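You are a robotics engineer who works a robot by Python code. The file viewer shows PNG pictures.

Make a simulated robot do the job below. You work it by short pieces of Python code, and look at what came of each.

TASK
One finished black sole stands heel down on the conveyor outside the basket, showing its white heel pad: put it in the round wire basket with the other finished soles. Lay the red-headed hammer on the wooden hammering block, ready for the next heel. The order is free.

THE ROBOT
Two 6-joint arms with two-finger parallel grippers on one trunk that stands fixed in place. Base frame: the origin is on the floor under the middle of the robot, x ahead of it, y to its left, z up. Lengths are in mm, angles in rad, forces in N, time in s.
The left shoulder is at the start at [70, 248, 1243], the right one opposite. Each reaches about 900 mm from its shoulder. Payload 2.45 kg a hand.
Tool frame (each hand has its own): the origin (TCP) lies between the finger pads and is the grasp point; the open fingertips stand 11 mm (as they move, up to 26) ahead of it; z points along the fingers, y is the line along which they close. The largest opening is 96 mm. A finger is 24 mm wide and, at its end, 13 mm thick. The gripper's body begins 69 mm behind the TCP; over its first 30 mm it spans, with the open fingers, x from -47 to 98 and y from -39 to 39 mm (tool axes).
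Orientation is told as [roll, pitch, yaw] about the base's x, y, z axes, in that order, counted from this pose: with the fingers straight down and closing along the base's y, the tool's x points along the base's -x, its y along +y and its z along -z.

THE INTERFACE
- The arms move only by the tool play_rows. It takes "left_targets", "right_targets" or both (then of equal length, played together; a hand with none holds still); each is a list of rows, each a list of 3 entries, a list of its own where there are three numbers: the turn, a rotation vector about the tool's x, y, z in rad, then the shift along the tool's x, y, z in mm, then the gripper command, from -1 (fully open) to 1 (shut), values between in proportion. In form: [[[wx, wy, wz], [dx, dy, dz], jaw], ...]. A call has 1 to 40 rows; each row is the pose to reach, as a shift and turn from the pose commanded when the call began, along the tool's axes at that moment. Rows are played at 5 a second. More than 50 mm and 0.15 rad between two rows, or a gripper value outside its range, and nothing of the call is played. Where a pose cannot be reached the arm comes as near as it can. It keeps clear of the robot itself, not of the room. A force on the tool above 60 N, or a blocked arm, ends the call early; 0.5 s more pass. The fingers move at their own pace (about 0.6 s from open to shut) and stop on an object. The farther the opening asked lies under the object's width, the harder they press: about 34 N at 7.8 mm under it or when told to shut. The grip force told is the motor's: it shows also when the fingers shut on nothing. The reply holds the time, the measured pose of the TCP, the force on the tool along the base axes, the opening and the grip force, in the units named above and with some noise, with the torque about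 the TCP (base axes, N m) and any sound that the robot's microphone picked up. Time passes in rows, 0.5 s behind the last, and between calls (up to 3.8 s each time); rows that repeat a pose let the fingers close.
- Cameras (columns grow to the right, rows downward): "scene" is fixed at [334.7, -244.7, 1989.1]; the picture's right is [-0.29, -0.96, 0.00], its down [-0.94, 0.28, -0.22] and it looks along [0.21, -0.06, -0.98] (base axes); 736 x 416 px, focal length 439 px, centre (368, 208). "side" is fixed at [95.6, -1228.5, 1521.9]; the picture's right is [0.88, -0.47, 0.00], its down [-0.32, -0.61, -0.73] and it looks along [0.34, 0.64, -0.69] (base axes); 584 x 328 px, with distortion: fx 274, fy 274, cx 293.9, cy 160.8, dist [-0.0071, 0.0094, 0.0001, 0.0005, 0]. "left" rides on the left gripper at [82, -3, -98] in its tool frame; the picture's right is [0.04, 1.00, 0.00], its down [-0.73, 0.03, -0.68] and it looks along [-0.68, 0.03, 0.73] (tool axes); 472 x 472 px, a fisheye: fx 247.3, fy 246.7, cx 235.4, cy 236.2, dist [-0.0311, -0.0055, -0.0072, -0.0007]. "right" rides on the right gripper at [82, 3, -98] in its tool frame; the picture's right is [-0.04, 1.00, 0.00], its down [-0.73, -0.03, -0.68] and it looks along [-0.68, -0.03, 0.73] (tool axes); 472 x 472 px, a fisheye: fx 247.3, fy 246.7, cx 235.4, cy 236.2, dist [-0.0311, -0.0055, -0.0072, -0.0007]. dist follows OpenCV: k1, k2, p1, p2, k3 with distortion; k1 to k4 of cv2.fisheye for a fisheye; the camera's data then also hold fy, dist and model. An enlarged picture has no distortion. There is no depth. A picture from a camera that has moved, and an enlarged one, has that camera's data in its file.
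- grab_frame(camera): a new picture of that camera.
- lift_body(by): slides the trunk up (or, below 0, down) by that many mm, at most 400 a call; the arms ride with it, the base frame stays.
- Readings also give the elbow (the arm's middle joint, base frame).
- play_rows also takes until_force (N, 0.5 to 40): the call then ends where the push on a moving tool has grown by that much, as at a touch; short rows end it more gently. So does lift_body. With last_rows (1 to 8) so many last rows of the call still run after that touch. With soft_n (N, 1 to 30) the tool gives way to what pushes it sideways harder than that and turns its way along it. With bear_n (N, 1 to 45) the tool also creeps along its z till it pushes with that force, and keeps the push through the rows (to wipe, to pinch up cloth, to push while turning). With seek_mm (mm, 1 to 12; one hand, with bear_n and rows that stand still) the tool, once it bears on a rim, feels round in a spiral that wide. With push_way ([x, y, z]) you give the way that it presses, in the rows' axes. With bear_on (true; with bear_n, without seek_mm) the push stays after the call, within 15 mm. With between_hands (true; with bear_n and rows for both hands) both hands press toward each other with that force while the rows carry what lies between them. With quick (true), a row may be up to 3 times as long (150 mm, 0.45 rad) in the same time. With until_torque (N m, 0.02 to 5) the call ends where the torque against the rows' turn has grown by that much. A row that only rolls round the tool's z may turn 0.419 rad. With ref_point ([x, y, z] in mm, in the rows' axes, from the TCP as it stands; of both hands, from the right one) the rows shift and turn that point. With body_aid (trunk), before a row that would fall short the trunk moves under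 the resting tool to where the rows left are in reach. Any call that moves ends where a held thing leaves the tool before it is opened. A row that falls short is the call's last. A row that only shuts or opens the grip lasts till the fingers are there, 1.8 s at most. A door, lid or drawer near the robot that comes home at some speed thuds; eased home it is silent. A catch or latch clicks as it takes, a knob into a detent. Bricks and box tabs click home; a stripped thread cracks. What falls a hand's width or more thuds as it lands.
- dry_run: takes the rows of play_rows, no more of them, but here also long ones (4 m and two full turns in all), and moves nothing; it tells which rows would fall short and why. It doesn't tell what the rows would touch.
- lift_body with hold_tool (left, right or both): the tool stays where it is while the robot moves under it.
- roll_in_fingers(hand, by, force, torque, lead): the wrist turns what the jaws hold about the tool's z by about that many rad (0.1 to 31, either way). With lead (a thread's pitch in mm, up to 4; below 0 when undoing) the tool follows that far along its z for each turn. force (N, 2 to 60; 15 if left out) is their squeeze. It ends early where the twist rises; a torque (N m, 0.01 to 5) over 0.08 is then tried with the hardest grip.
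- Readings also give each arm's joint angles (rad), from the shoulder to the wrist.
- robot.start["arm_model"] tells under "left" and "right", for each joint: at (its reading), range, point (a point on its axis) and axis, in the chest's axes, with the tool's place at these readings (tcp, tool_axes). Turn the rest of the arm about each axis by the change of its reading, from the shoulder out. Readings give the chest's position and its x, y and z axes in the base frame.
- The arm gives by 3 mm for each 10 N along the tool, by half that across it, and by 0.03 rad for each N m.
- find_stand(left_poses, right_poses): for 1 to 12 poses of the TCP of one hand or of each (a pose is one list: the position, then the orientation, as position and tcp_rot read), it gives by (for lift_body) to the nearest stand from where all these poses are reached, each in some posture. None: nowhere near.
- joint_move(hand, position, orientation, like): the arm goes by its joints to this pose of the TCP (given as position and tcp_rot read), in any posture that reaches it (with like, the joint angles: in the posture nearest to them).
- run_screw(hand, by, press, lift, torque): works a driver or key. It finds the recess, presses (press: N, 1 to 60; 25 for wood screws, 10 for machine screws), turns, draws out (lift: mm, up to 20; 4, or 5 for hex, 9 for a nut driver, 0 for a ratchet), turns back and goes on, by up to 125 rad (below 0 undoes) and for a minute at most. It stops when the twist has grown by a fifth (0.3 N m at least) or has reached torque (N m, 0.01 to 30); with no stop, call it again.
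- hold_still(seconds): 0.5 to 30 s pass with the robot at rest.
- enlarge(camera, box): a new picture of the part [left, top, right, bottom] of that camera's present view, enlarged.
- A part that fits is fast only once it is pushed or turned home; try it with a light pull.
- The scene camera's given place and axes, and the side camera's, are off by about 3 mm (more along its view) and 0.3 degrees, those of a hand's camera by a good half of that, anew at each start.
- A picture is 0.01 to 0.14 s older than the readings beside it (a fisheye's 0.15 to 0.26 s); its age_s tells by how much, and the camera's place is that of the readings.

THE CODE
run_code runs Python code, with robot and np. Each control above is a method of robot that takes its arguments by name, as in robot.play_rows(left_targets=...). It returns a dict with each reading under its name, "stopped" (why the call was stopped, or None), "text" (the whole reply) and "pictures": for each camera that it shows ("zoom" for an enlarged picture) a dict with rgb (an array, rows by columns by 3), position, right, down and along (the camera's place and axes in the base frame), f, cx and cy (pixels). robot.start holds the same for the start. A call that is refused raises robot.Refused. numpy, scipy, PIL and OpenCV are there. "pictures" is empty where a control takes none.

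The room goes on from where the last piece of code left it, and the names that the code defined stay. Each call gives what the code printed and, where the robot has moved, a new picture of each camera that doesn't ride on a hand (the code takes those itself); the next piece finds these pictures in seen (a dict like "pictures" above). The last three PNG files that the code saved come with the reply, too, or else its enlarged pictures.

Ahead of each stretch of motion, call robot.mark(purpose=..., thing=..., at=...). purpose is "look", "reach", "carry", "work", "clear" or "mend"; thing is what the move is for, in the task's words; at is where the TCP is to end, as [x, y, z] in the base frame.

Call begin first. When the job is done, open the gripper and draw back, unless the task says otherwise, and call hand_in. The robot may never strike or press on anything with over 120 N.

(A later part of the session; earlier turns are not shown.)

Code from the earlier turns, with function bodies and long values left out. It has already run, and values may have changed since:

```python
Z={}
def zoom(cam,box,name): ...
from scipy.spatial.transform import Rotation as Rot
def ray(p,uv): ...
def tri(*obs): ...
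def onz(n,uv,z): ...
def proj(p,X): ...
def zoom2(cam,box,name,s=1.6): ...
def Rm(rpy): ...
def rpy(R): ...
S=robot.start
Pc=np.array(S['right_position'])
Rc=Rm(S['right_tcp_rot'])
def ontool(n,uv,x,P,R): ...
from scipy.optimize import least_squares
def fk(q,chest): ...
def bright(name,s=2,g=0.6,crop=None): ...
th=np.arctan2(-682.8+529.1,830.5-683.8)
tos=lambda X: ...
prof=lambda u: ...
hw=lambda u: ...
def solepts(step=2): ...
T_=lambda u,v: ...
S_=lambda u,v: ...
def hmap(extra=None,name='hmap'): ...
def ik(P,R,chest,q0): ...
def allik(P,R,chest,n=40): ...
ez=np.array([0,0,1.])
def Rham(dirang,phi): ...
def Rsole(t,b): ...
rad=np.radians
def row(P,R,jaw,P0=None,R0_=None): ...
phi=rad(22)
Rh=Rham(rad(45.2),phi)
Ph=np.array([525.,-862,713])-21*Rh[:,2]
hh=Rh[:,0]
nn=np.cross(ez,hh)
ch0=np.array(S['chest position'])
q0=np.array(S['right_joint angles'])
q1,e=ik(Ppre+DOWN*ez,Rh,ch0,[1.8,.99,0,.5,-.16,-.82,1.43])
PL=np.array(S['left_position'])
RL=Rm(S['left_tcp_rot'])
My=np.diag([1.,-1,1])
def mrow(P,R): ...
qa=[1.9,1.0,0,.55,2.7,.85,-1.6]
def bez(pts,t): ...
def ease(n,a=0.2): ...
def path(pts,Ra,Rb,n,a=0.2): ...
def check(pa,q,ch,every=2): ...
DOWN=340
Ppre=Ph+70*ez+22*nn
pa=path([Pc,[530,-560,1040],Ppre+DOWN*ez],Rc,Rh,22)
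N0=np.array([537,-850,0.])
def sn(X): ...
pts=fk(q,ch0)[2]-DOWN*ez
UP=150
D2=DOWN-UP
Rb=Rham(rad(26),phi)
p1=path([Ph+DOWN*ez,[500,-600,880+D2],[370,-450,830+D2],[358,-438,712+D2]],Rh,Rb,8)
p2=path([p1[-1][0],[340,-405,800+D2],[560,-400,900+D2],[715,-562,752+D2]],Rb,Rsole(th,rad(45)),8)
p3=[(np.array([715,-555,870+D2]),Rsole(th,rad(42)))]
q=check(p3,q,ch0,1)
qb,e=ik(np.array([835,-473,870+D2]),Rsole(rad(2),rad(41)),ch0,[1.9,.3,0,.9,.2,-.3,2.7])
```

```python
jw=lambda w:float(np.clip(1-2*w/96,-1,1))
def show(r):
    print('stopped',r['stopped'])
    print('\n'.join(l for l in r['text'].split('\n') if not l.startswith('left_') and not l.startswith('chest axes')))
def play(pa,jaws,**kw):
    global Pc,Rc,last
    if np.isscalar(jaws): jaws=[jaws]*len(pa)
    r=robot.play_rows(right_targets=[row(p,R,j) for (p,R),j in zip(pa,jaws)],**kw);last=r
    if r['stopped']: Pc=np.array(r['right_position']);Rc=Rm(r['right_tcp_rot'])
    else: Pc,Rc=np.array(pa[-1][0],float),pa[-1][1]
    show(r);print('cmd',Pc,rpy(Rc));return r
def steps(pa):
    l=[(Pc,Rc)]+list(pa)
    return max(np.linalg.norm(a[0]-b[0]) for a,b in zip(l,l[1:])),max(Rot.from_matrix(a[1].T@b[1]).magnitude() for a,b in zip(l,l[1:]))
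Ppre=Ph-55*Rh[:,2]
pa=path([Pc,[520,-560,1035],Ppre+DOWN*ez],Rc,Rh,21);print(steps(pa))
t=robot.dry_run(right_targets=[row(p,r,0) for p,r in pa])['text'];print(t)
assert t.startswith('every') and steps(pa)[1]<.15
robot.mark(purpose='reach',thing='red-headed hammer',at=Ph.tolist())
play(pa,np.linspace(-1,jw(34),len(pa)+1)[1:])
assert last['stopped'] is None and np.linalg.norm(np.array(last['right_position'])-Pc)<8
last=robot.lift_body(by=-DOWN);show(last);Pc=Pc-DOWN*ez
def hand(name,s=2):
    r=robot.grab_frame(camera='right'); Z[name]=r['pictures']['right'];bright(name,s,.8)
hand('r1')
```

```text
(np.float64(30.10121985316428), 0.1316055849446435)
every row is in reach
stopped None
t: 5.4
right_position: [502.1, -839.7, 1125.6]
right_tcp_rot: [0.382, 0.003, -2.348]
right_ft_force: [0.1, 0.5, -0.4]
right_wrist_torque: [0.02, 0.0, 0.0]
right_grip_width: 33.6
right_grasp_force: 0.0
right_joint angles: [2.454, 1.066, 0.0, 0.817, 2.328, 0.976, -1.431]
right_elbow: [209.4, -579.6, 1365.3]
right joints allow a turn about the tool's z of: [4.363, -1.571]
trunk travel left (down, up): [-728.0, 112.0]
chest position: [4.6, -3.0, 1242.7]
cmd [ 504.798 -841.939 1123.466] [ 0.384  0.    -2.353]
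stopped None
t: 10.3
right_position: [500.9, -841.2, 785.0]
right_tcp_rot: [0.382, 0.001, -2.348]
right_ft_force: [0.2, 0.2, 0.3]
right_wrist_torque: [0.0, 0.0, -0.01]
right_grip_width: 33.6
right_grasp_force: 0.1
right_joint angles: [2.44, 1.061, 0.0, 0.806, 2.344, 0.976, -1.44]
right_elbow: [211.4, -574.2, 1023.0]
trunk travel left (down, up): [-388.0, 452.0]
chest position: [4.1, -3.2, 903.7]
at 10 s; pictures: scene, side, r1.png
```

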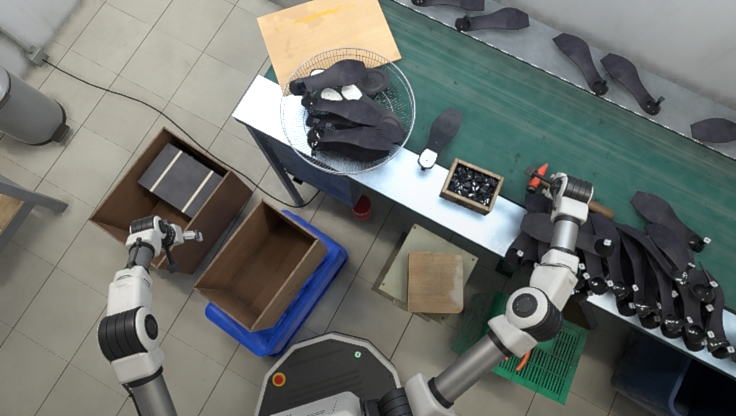

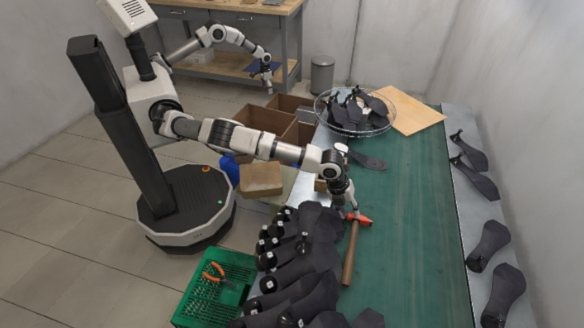

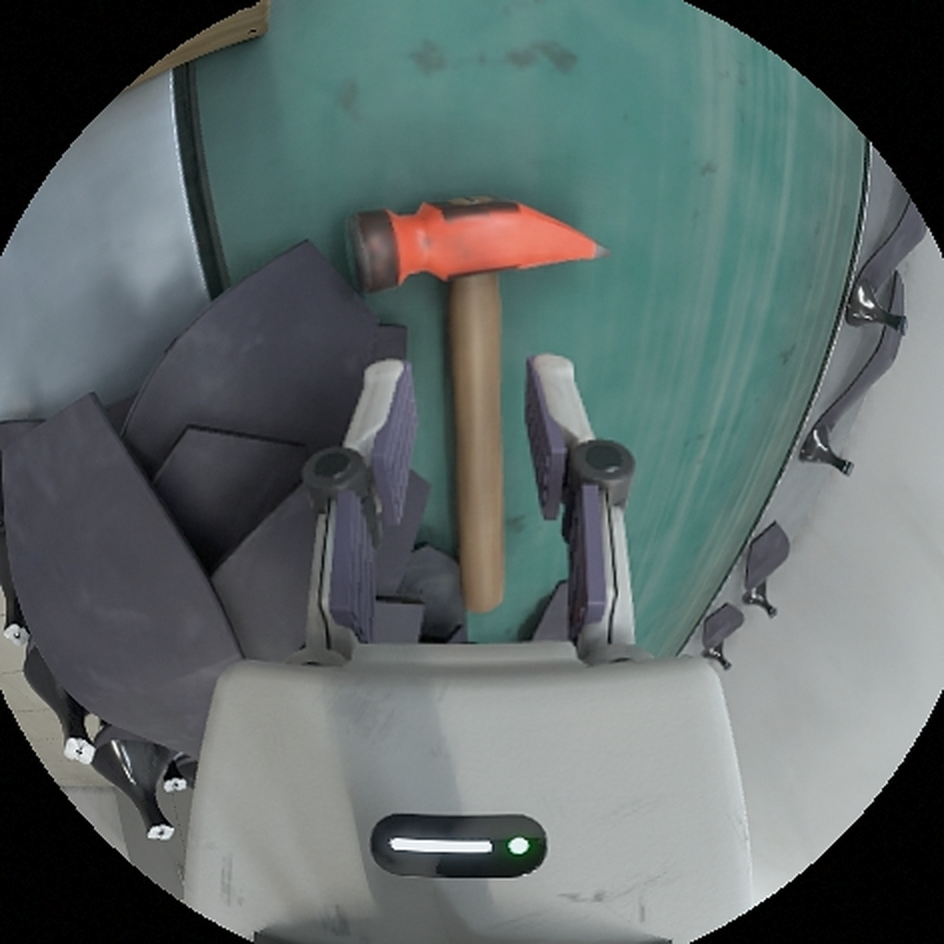

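```python
zoom2('right',[150,75,320,245],'hr1');bright('hr1',2,.8)
zoom2('right',[180,220,300,340],'hr2');bright('hr2',2,.7)
zoom2('scene',[385,235,485,330],'blk2');bright('blk2',1.5,1)
print(Z['hr1']['position'],Z['r1']['position'])
```

```text
hr1 (472, 472, 3) 539.8
hr2 (472, 472, 3) 886.8
blk2 (416, 736, 3) 1924.2
[ 534.3 -758.3  877.9] [ 534.3 -758.3  877.9]
at 10 s; pictures: hr1.png, hr2.png, blk2.png
```

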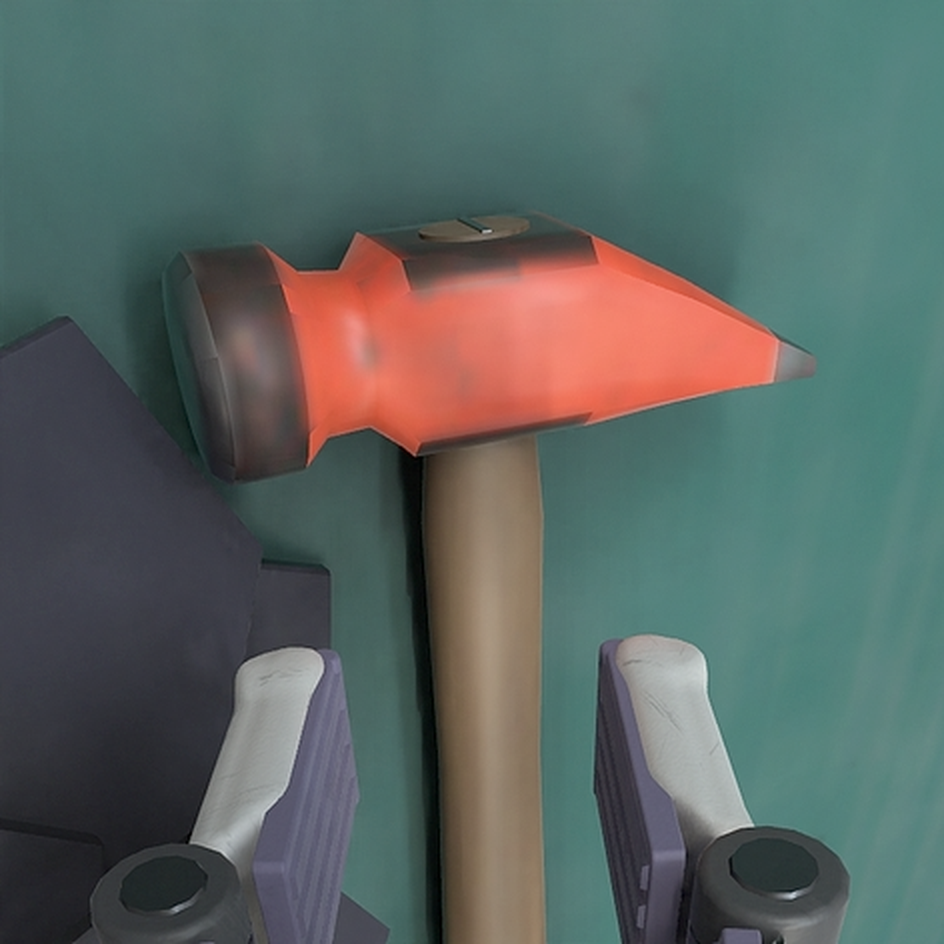

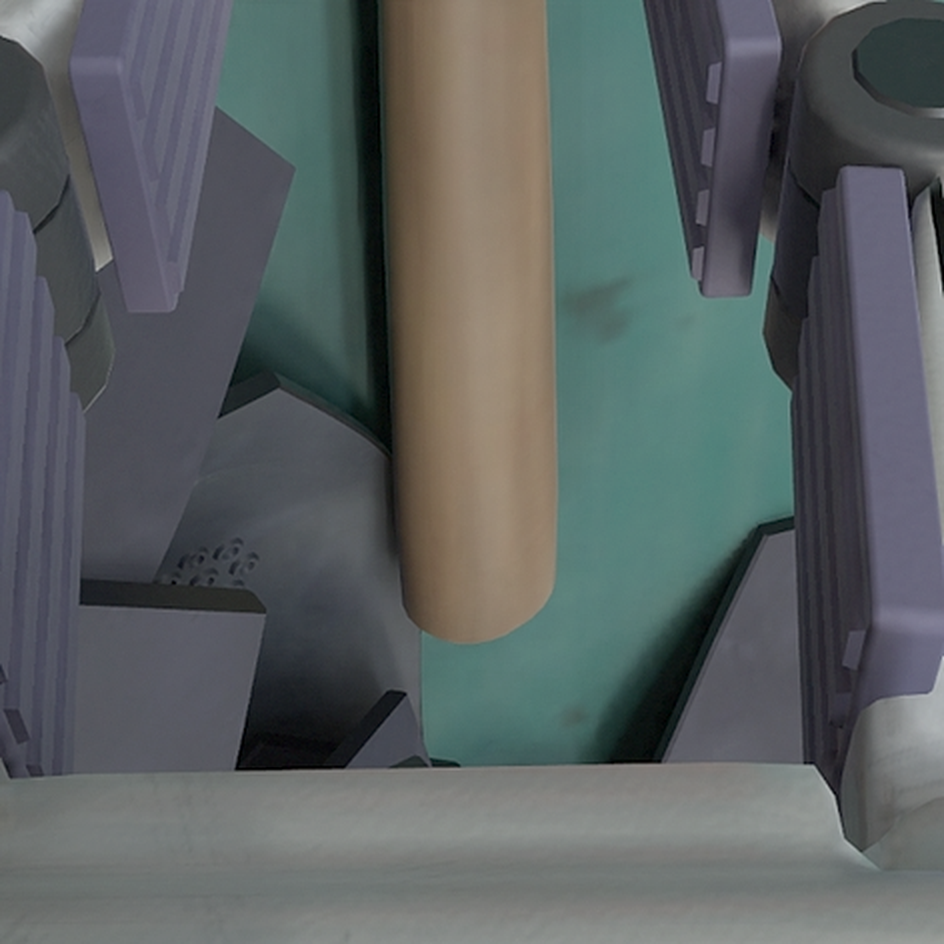

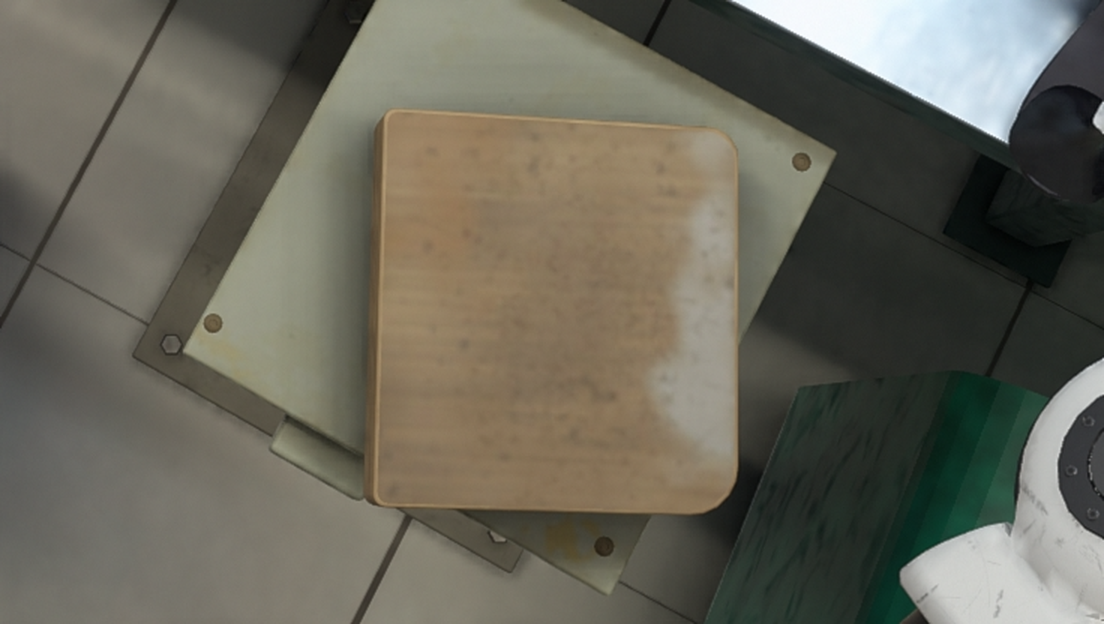

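```python
Pc=np.array([501.0,-841.0,785.2]);Rc=Rm([0.382,0.002,-2.348])
H=lambda u,v:('hr1',(u/2,v/2))
for nm,ob in [('tip',[H(816,368),('ham_top2',(238,47)),('ham_side2',(432,157))]),('tip side only',[H(816,368),('ham_side2',(432,157))]),('tip top only',[H(816,368),('ham_top2',(238,47))]),('corner',[H(593,236),('ham_top2',(163,97)),('ham_side2',(330,90))]),('flat corner',[H(330,573),('ham_top2',(211,223)),('ham_side2',(192,210))]),('c2',[H(67,317),('ham_top2',(104,231)),('ham_side2',(131,70))]),('c3',[H(262,548),('ham_top2',(192,231)),('ham_side2',(164,165))]),('mark',[('r1',(349/2,97/2)),('ham_top2',(20,157))]),('mark2',[('r1',(428/2,57/2)),('ham_top2',(20,93))]),('mark3',[('hr2',(300,155)),('ham_top2',(526,268)),('ham_side3',(326,166))])]:
    X,e=tri(*ob);print(nm,sn(X),e)
for z in [712,714,716]:
    print(z,[sn(onz(*H(*uv),z)) for uv in [(474,228),(423,515),(543,515),(433,700),(541,700)]],[sn(onz('hr2',np.array(uv)/2,z)) for uv in [(398,550),(557,550)]])
print('fingers')
for uv in [(336,652),(320,648),(290,646),(245,660),(236,690),(602,643),(650,635),(702,652),(708,690),(281,872),(651,853)]:
    print(uv,ontool(*H(*uv),12,Pc,Rc))
print(ontool(*H(359,795),-12,Pc,Rc),ontool(*H(594,787),-12,Pc,Rc))
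print('tcp',sn(Pc),sn(Pc+76*Rc[:,2]),sn(Ph))
BK=np.array([onz('blk2',np.array(uv)/1.5,676.5) for uv in [(384,109),(740,129),(738,516),(375,505)]]);print(BK,BK.mean(0))
```

```text
tip [ -7.7 -53.2 728.2] [2.7, 1.2, 1.9]
tip side only [ -8.2 -52.8 727.5] [2.3, 2.3]
tip top only [ -3.3 -60.9 714.3] [0.7, 0.7]
corner [-29.6 -13.9 724.6] [2.1, 0.4, 2.2]
flat corner [ 22.1  25.9 703.2] [1.1, 1.4, 1.2]
c2 [-25.7  58.7 713.7] [0.5, 1.4, 1.6]
c3 [ 12.1  38.6 712.5] [1.9, 2.2, 0.8]
mark [-74.7  37.1 694.6] [0.5, 0.5]
mark2 [-88.8   6.8 694.9] [1.4, 1.4]
mark3 [171.3 -29.4 698.3] [2.8, 3.6, 2.7]
712 [array([-29.6,   1. , 712. ]), array([ 10.2,  11.7, 712. ]), array([ 14.4, -10. , 712. ]), array([ 45.5,  12.4, 712. ]), array([ 51.5,  -9.8, 712. ])] [array([193.9,  16.7, 712. ]), array([211.7, -13.2, 712. ])]
714 [array([-30. ,   1.8, 714. ]), array([  9.3,  12.4, 714. ]), array([ 13.5,  -9.1, 714. ]), array([ 44.2,  13. , 714. ]), array([ 50.1,  -8.9, 714. ])] [array([190.8,  17.3, 714. ]), array([208.4, -12.2, 714. ])]
716 [array([-30.4,   2.6, 716. ]), array([  8.4,  13.1, 716. ]), array([ 12.6,  -8.2, 716. ]), array([ 42.9,  13.7, 716. ]), array([ 48.7,  -8. , 716. ])] [array([187.7,  17.9, 716. ]), array([205. , -11.2, 716. ])]
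fingers
(336, 652) [ 12.    -17.931  25.753]
(320, 648) [ 12.    -20.134  26.936]
(290, 646) [ 12.    -24.164  27.751]
(245, 660) [ 12.    -29.603  24.591]
(236, 690) [ 12.    -29.605  17.378]
(602, 643) [12.    16.384 25.492]
(650, 635) [12.    22.713 27.068]
(702, 652) [12.    28.664 22.324]
(708, 690) [12.    27.999 13.446]
(281, 872) [ 12.    -19.459 -17.314]
(651, 853) [ 12.     17.596 -16.234]
[-12.    -17.768  26.873] [-12.     16.288  26.871]
tcp [ 19.   31.9 785.2] [ 18.7   3.6 714.7] [ 17.    7.9 732.5]
[[ 449.737 -408.431  676.5  ]
 [ 394.726 -560.91   676.5  ]
 [ 233.147 -503.376  676.5  ]
 [ 283.558 -350.965  676.5  ]] [ 340.292 -455.92   676.5  ]
at 10 s; pictures: none, as the robot has not moved
```

```python
C=N0-15.5*hh-0.8*nn+712*ez;zt=Rh[:,2]
ds=[66,56,46,38,33,30,28,26.5,25,23.5,22.3,21.1,20,19,18,17]
pa=[(C-d*zt,Rh) for d in ds]
pa[0]=((pa[0][0]+Pc+10*zt)/2,Rh)
t=robot.dry_run(right_targets=[row(p,r,0) for p,r in pa])['text'];print(t);assert t.startswith('every')
robot.mark(purpose='reach',thing='red-headed hammer',at=(C-21*zt).tolist())
play(pa,jw(29),until_force=3)
print(sn(last['right_position']),(C-last['right_position'])@Rh)
zoom2('right',[140,80,330,270],'hr3');bright('hr3',2,.8)
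```

```text
every row is in reach
stopped None
t: 14.8
right_position: [523.9, -855.5, 728.2]
right_tcp_rot: [0.389, 0.0, -2.359]
right_ft_force: [-0.1, -1.0, 0.5]
right_wrist_torque: [-0.02, 0.0, 0.01]
right_grip_width: 28.6
right_grasp_force: 0.0
right_joint angles: [2.077, 1.0, 0.0, 0.572, 2.723, 0.92, -1.611]
right_elbow: [263.6, -563.8, 973.6]
right joints allow a turn about the tool's z of: [4.538, -1.396]
trunk travel left (down, up): [-388.0, 452.0]
chest position: [4.2, -3.2, 903.7]
cmd [ 522.127 -857.075  727.762] [ 0.384  0.    -2.353]
[ 13.1   5.4 728.2] [-2.367 -0.302 17.35 ]
hr3 (472, 472, 3) 482.2
at 15 s; pictures: scene, side, hr3.png
```

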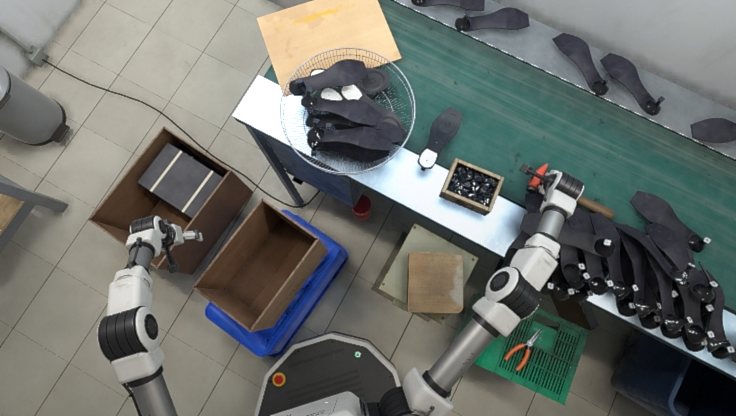

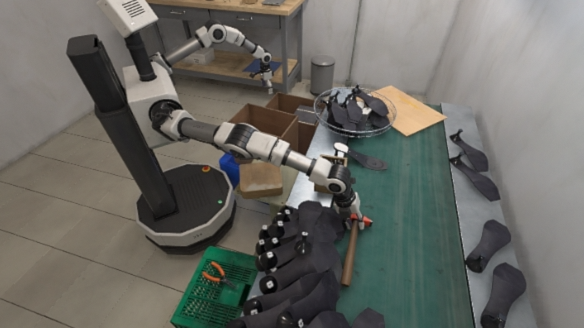

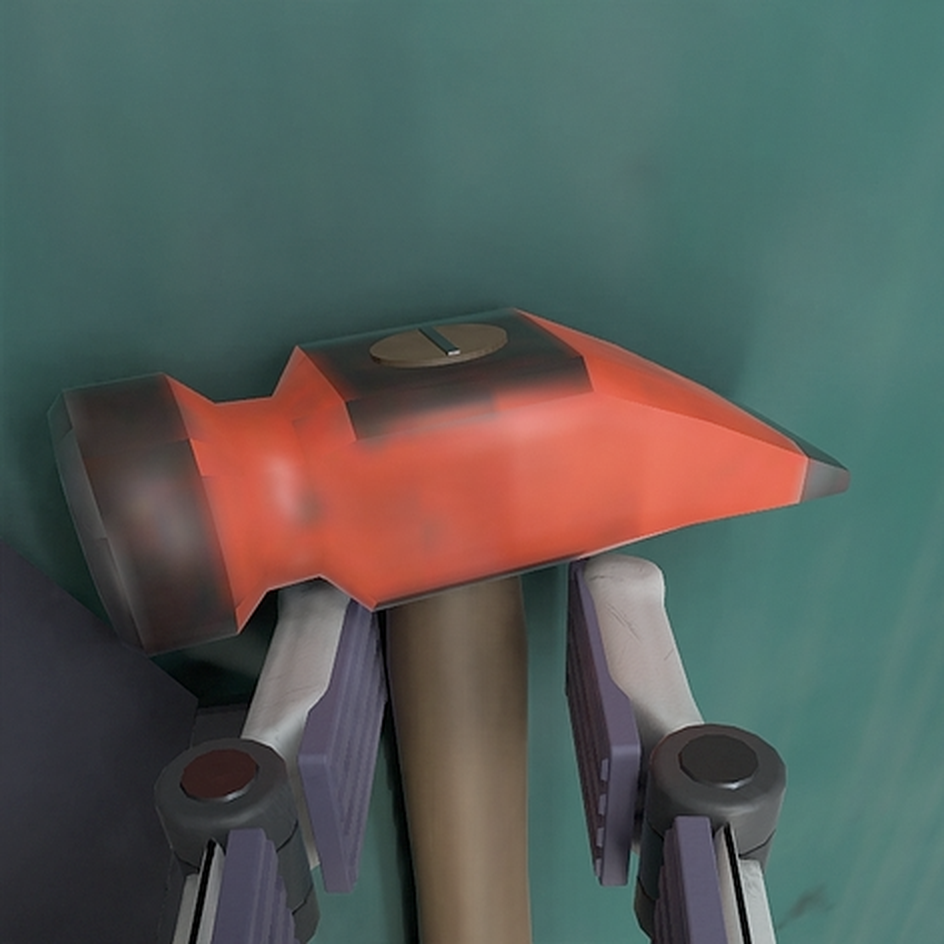

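```python
Pm=np.array(last['right_position']);Rm_=Rm(last['right_tcp_rot'])
H3=lambda u,v:('hr3',(u/2,v/2))
for nm,a,b in [('tip',(816,368),(849,478)),('wedge top',(486,232),(453,352)),('wedge bot',(461,218),(424,328)),('eyeL',(418,236),(370,353)),('eyeR',(529,222),(508,335)),('corner',(593,236),(583,358)),('cornerL',(403,260),(347,402)),('botR',(541,212),(516,308)),('rearL',(415,455),(373,610)),('face',(307,468),(237,632)),('tipc',(778,340),(806,457))]:
    X,e=tri(H(*a),H3(*b));print(nm,sn(X),e,(X-Pm)@Rm_)
for z in [708,710,712]:
    print(z,[((onz(*H3(*uv),z)-Pm)@Rm_).round(1) for uv in [(438,343),(387,650),(528,640),(410,850),(529,850)]])
```

```text
tip [ -2.9 -60.7 714.6] [0.4, 0.4] [16.406 55.961 37.653]
wedge top [-27.2  -4.  703.1] [0.4, 0.4] [40.406 -1.025 26.657]
wedge bot [-27.8  -3.3 694.5] [0.4, 0.4] [40.987 -4.904 34.394]
eyeL [-26.8   5.  697.4] [0.5, 0.5] [ 39.968 -11.545  28.51 ]
eyeR [-27.1 -12.6 700.3] [0.2, 0.2] [40.356  5.842 32.583]
corner [-26.2 -18.6 710.1] [0.3, 0.3] [39.458 15.138 25.735]
cornerL [-27.3  12.7 712.8] [0.5, 0.5] [ 40.349 -12.834  11.352]
botR [-25.5 -20.6 686.2] [0.7, 0.7] [38.844  7.877 48.67 ]
rearL [ -0.5  13.3 713.9] [0.3, 0.3] [ 13.597 -12.827  10.235]
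face [ -1.5  30.8 713.1] [0.7, 0.7] [ 14.52  -29.319   4.288]
tipc [ -9.  -50.7 716.3] [0.2, 0.2] [22.445 47.256 32.267]
708 [array([43.6, -2.9, 20.6]), array([  3. , -12.8,  16.6]), array([-1.8,  7.9, 25.1]), array([-38.7, -13. ,  16.5]), array([-48.5,   8.1,  25.1])]
710 [array([44.2, -2.8, 18.5]), array([  4.4, -12.5,  14.5]), array([-0.3,  7.8, 22.9]), array([-36.5, -12.7,  14.5]), array([-46.2,   8. ,  22.9])]
712 [array([44.9, -2.7, 16.4]), array([  5.8, -12.2,  12.5]), array([ 1.1,  7.7, 20.7]), array([-34.4, -12.4,  12.4]), array([-43.9,   7.9,  20.7])]
at 15 s; pictures: none, as the robot has not moved
```

```python
F={'tip':((238,47),(432,157),(816,368),(849,478)),'corner':((163,97),(330,90),(593,236),(583,358)),'cornerL':((139,145),(251,71),(403,260),(347,402)),'rearL':((187,167),(243,116),(415,455),(373,610))}
for k,v in F.items(): print(k,sn(onz('ham_top2',v[0],724)),sn(onz('ham_side2',v[1],724)))
for z in [714,718,722,726]:
    print(z,[sn(onz(*H(*v[2]),z)) for v in F.values()]);print('   ',[sn(onz(*H3(*v[3]),z)) for v in F.values()])
print(sn(Z['hr1']['position']),sn(Z['hr3']['position']))
print(sn(onz('ham_side2',(205,63),712)),sn(onz('ham_top2',(122,175),712)),sn(onz('ham_top2',(172,197),712)))
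for z in [704,708,712]: print(z,sn(onz(*H3(163,374),z-6)),sn(onz(*H3(237,632),z+6)),sn(onz(*H3(849,478),z+13)))
```

```text
tip [ -6.1 -56.5 724. ] [-12.5 -55.2 724. ]
corner [-29.  -14.1 724. ] [-31.5 -15.9 724. ]
cornerL [-29.6  14.8 724. ] [-31.5  13.7 724. ]
rearL [ -3.7  14.  724. ] [-10.4  13.7 724. ]
714 [array([ -2.5, -60.8, 714. ]), array([-27., -17., 714.]), array([-27.3,  12.7, 714. ]), array([ -0.4,  13. , 714. ])]
    [array([ -2.6, -61.7, 714. ]), array([-27.7, -16.2, 714. ]), array([-28. ,  13.5, 714. ]), array([ -0.8,  13.7, 714. ])]
718 [array([ -4. , -57.7, 718. ]), array([-27.9, -14.9, 718. ]), array([-28.2,  14. , 718. ]), array([ -2. ,  14.3, 718. ])]
    [array([ -5.1, -57.9, 718. ]), array([-29.2, -14.1, 718. ]), array([-29.5,  14.5, 718. ]), array([ -3.3,  14.7, 718. ])]
722 [array([ -5.5, -54.6, 722. ]), array([-28.8, -12.9, 722. ]), array([-29. ,  15.3, 722. ]), array([ -3.5,  15.6, 722. ])]
    [array([ -7.6, -54.1, 722. ]), array([-30.8, -12. , 722. ]), array([-31. ,  15.4, 722. ]), array([ -5.9,  15.7, 722. ])]
726 [array([ -6.9, -51.5, 726. ]), array([-29.7, -10.8, 726. ]), array([-29.9,  16.6, 726. ]), array([ -5. ,  16.9, 726. ])]
    [array([-10. , -50.3, 726. ]), array([-32.3,  -9.9, 726. ]), array([-32.6,  16.4, 726. ]), array([ -8.4,  16.6, 726. ])]
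[-63.2  66.5 877.9] [-69.1  40.1 821.3]
[-39.3  30.6 712. ] [-28.4  28.1 712. ] [ -1.5  26.8 712. ]
704 [-29.2  31.2 698. ] [ -0.1  31.2 710. ] [ -4.5 -58.9 717. ]
708 [-30.5  31.5 702. ] [ -2.6  31.5 714. ] [ -6.9 -55.1 721. ]
712 [-31.8  31.8 706. ] [ -5.   31.8 718. ] [ -9.4 -51.3 725. ]
at 15 s; pictures: none, as the robot has not moved
```

```python
Pc=Pm.copy();Rc=Rm([0.387,0.001,-2.356])
G=Pc+Rc@np.array([-0.7,-1.2,1.2])
robot.mark(purpose='reach',thing='red-headed hammer',at=G.tolist())
play([((G+Pc)/2,Rc),(G,Rc),(G,Rc)],[jw(22),1,1])
zoom2('right',[140,80,330,270],'hr4');bright('hr4',2,.8)
```

```text
stopped None
t: 16.5
right_position: [522.3, -856.6, 726.8]
right_tcp_rot: [0.393, -0.002, -2.354]
right_ft_force: [0.0, -0.1, -0.2]
right_wrist_torque: [-0.15, -0.08, 0.01]
right_grip_width: 21.3
right_grasp_force: 34.0
right_joint angles: [2.075, 1.0, 0.0, 0.574, 2.726, 0.916, -1.616]
right_elbow: [262.2, -564.8, 974.5]
right joints allow a turn about the tool's z of: [4.538, -1.396]
trunk travel left (down, up): [-388.0, 452.0]
chest position: [4.3, -3.3, 903.7]
cmd [ 522.941 -855.529  726.635] [ 0.387  0.001 -2.356]
hr4 (472, 472, 3) 482.2
at 16 s; pictures: scene, side, hr4.png
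```

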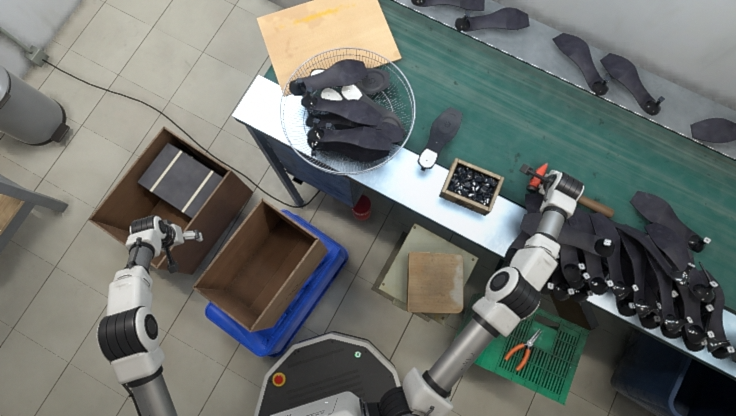

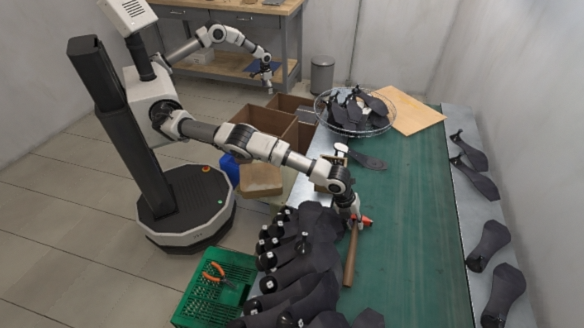

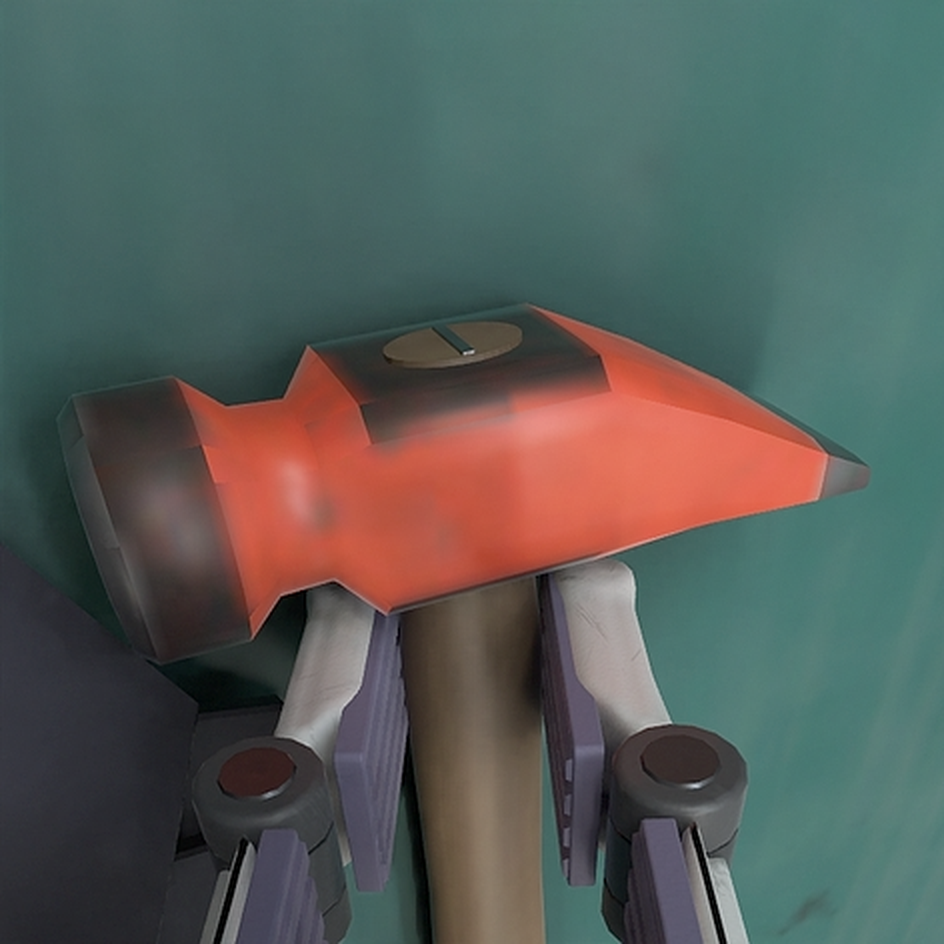

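```python
Gz=Pc[2];Rg=Rc.copy()
robot.mark(purpose='carry',thing='red-headed hammer',at=[355,-440,706])
last=robot.lift_body(by=160);show(last);Pc=Pc+160*ez
zoom2('right',[140,80,330,270],'hr5');bright('hr5',2,.8)
zoom2('side',[320,130,420,270],'hs5');bright('hs5',2,.8)
zoom2('scene',[520,110,680,230],'ht5');bright('ht5',1.5,.8)
```

```text
stopped None
t: 19.0
right_position: [522.9, -857.0, 886.0]
right_tcp_rot: [0.384, -0.004, -2.356]
right_ft_force: [-0.8, 0.0, -4.2]
right_wrist_torque: [0.03, 0.06, 0.03]
right_grip_width: 19.9
right_grasp_force: 33.9
right_joint angles: [2.077, 1.0, 0.0, 0.572, 2.721, 0.925, -1.611]
right_elbow: [263.7, -564.5, 1132.9]
trunk travel left (down, up): [-548.0, 292.0]
chest position: [4.8, -3.3, 1061.6]
hr5 (472, 472, 3) 482.2
hs5 (327, 584, 3) 640.2
ht5 (416, 736, 3) 1523.3
at 19 s; pictures: scene, side, hr5.png, hs5.png, ht5.png
```

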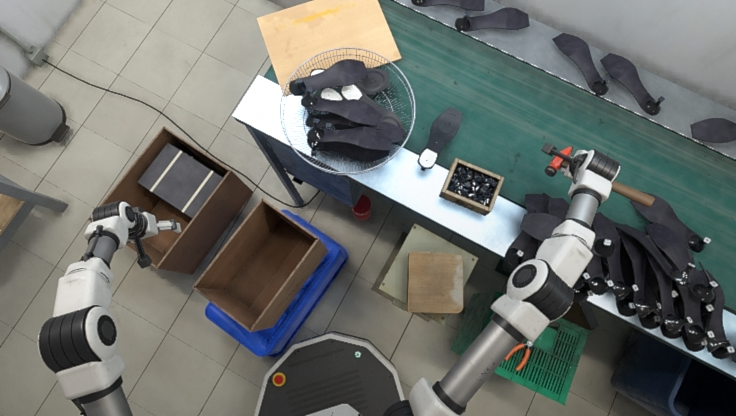

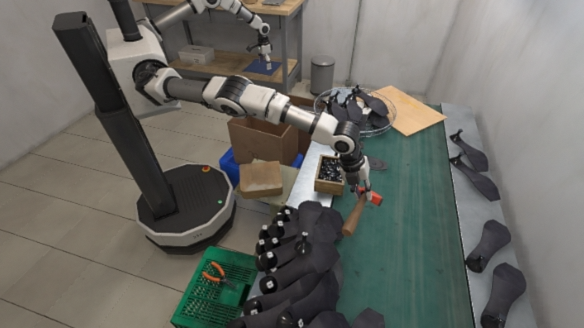

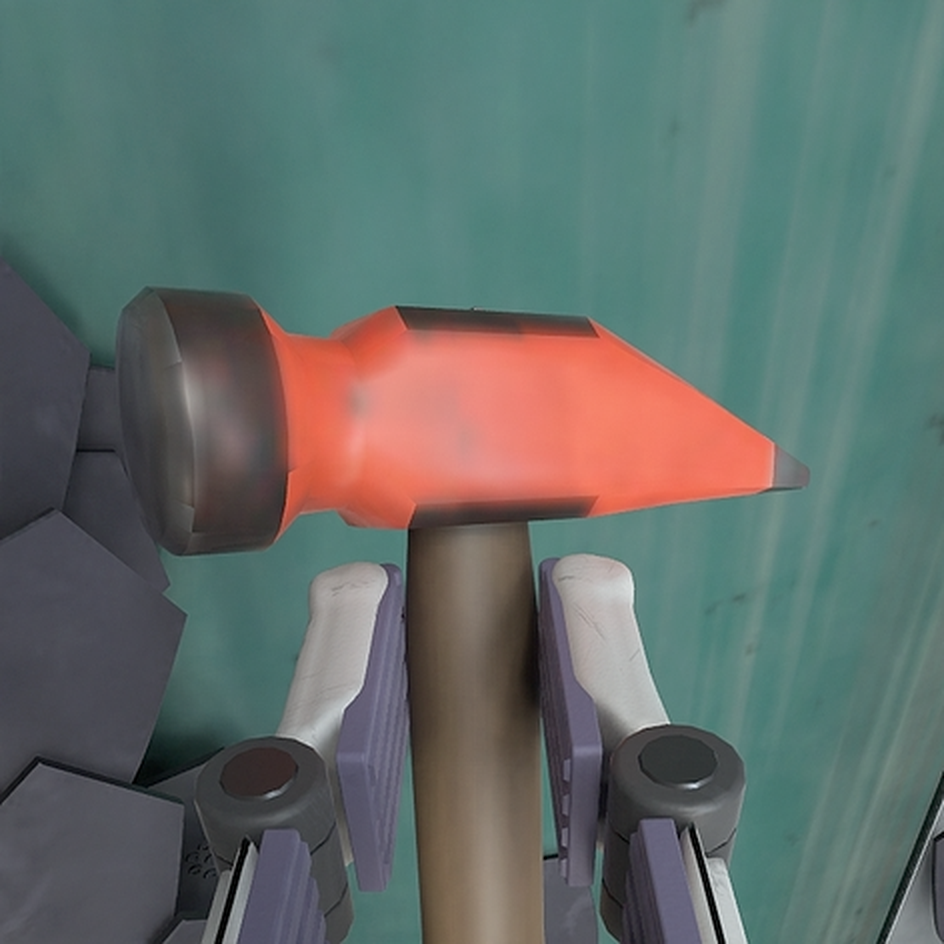

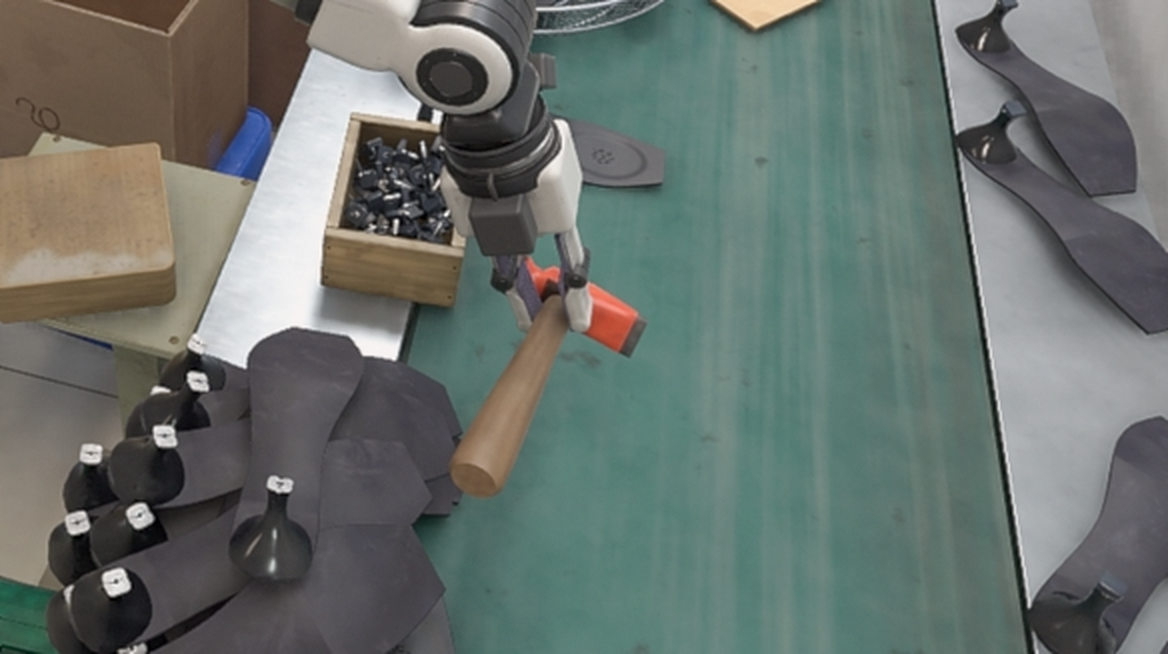

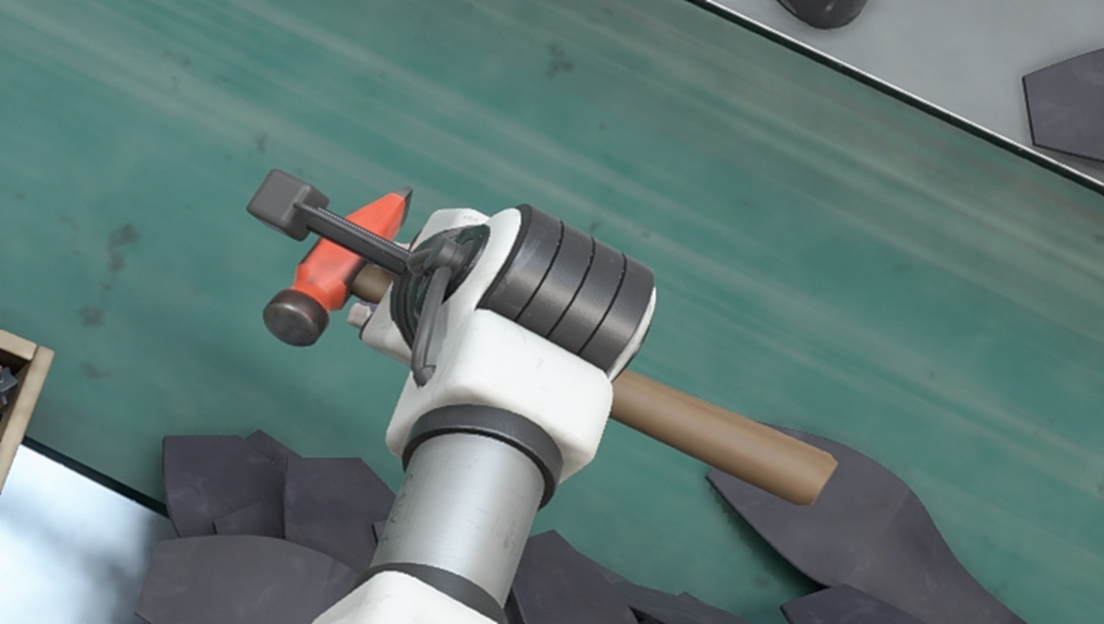

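```python
zoom2('right',[140,80,330,270],'hr6');bright('hr6',2,.8)
print('diff',np.abs(Z['hr6']['rgb'].astype(int)-Z['hr5']['rgb']).mean())
zoom2('side',[335,178,395,240],'hs6');bright('hs6',2,.8)
hand('r6')
Pm=np.array(last['right_position']);Rm_=Rm(last['right_tcp_rot'])
for nm,ob in [('end',[('ht5',(824/1.5,483/1.5)),('hs5',(474/2,479/2))]),('tip top',[('ht5',(411/1.5,187/1.5)),('hs5',(646/2,322/2)),('hr5',(809/2,478/2))]),('face',[('ht5',(291/1.5,323/1.5)),('hr5',(150/2,440/2))])]:
    X,e=tri(*ob);print(nm,sn(X),e,(X-Pm)@Rm_)
print(sn(Pm))
```

```text
hr6 (472, 472, 3) 482.2
diff 2.3108406947237383
hs6 (327, 584, 3) 1446.3
end [205.6  30.6 952.5] [0.6, 0.6] [-191.02     1.531  -70.274]
tip top [  1.4 -60.6 866.2] [1.5, 0.8, 1.8] [13.775 53.427 42.843]
face [-23.   34.4 863.6] [0.1, 0.1] [ 37.856 -35.633   9.609]
[ 14.9   5.1 886. ]
at 19 s; pictures: hr6.png, hs6.png, r6.png
```

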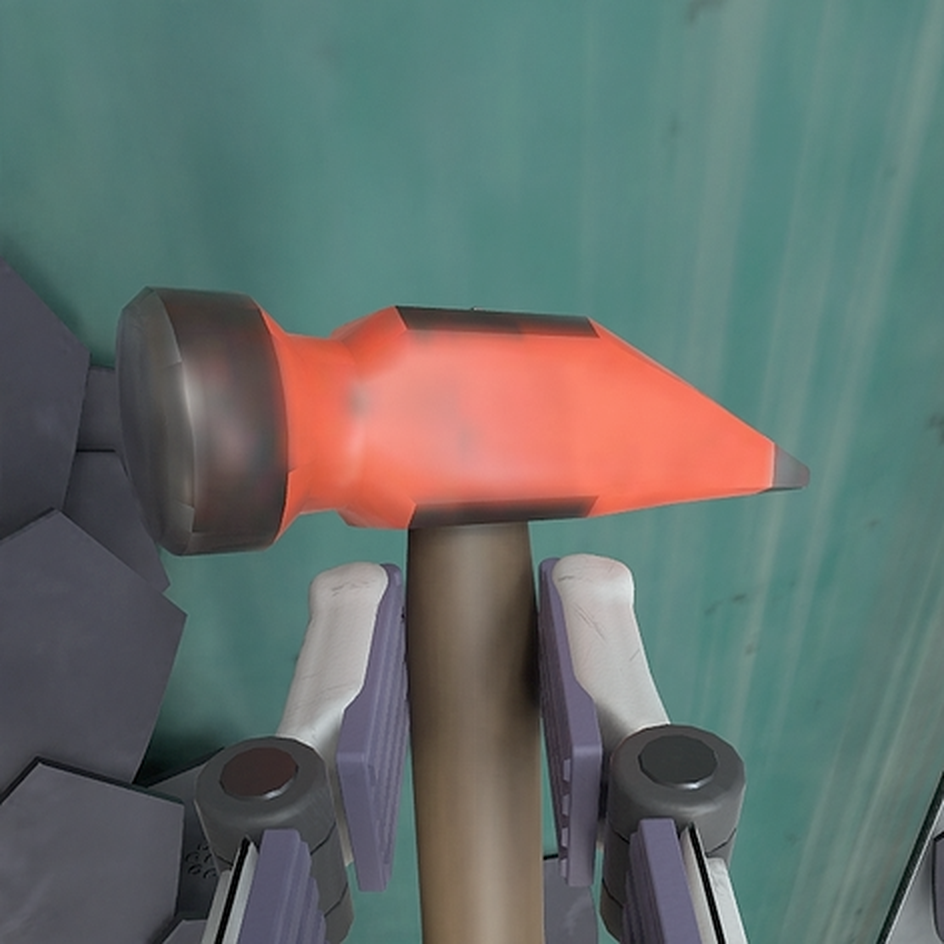

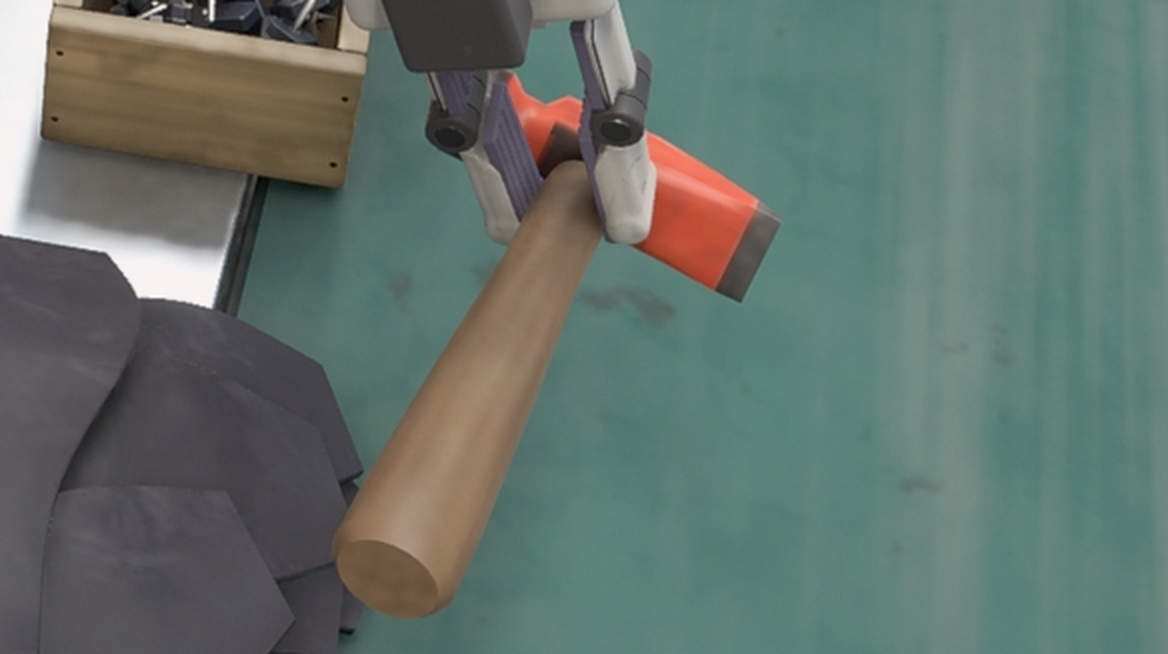

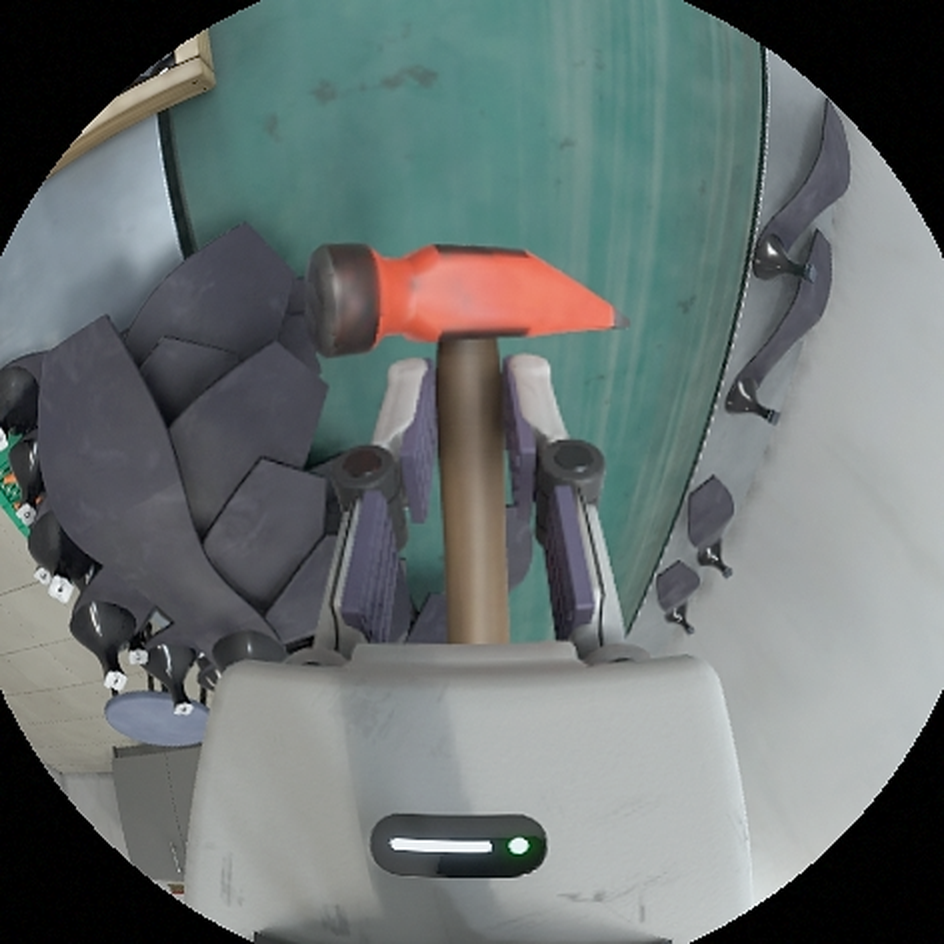

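```python
HM={'tipT':[7,-56,12],'tipB':[7,-56,-12],'corner':[29,-14.3,9.5],'cornerL':[29,14.3,9.5],'rearL':[2,14.3,10],'rearR':[2,-14.3,10],'end':[-225,0,0],'face':[15,41,0]}
HM={k:np.array(v,float) for k,v in HM.items()}
def fitpose(Mod,ob,p0,r0):
    def res(x):
        R=Rot.from_rotvec(x[3:]).as_matrix()@r0;out=[]
        for m,n,uv,w in ob:
            o,d=ray(Z[n],uv);v=R@Mod[m]+x[:3]-o;out+=list(w*(v-d*(v@d)))
        return out
    f=least_squares(res,list(p0)+[0,0,0]);print('res',np.linalg.norm(f.fun.reshape(-1,3),axis=1))
    return f.x[:3],Rot.from_rotvec(f.x[3:]).as_matrix()@r0
a2=lambda u,v,s=2:(u/s,v/s)
ob=[('tipT','hr6',a2(809,478),2),('corner','hr6',a2(590,318),2),('cornerL','hr6',a2(395,306),2),('rearL','hr6',a2(410,527),2),('rearR','hr6',a2(590,517),2),('tipT','ht5',a2(411,187,1.5),.5),('tipT','hs6',a2(780,222),.5),('tipB','hs6',a2(741,302),.5),('end','hs6',a2(386,577),.5),('end','ht5',a2(824,483,1.5),.5),('face','ht5',a2(291,323,1.5),.5)]
hp,hR=fitpose(HM,ob,[537,-850,865],np.stack([hh,nn,ez],1))
hp_t=(hp-Pm)@Rm_;hR_t=Rm_.T@hR
print(sn(hp),hp_t);print(hR_t);print('z comps',hR[2])
for k in HM: print(k,sn(hp+hR@HM[k]))
```

```text
res [1.04  1.324 0.983 1.453 1.34  0.752 2.491 0.894 0.416 1.293 0.322]
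[  1.5  -5.3 859.2] [13.59  -0.411 28.688]
[[ 0.902  0.218  0.373]
 [-0.003 -0.86   0.51 ]
 [ 0.432 -0.461 -0.775]]
z comps [-0.406  0.104  0.908]
tipT [  3.  -63.  861.4]
tipB [ 12.1 -58.6 839.6]
corner [-25.  -25.6 854.6]
cornerL [-31.4   2.1 857.5]
rearL [ -7.3   6.4 868.9]
rearR [ -0.9 -21.4 866. ]
end [203.9  31.1 950.4]
face [-21.1  32.  857.4]
at 19 s; pictures: none, as the robot has not moved
```

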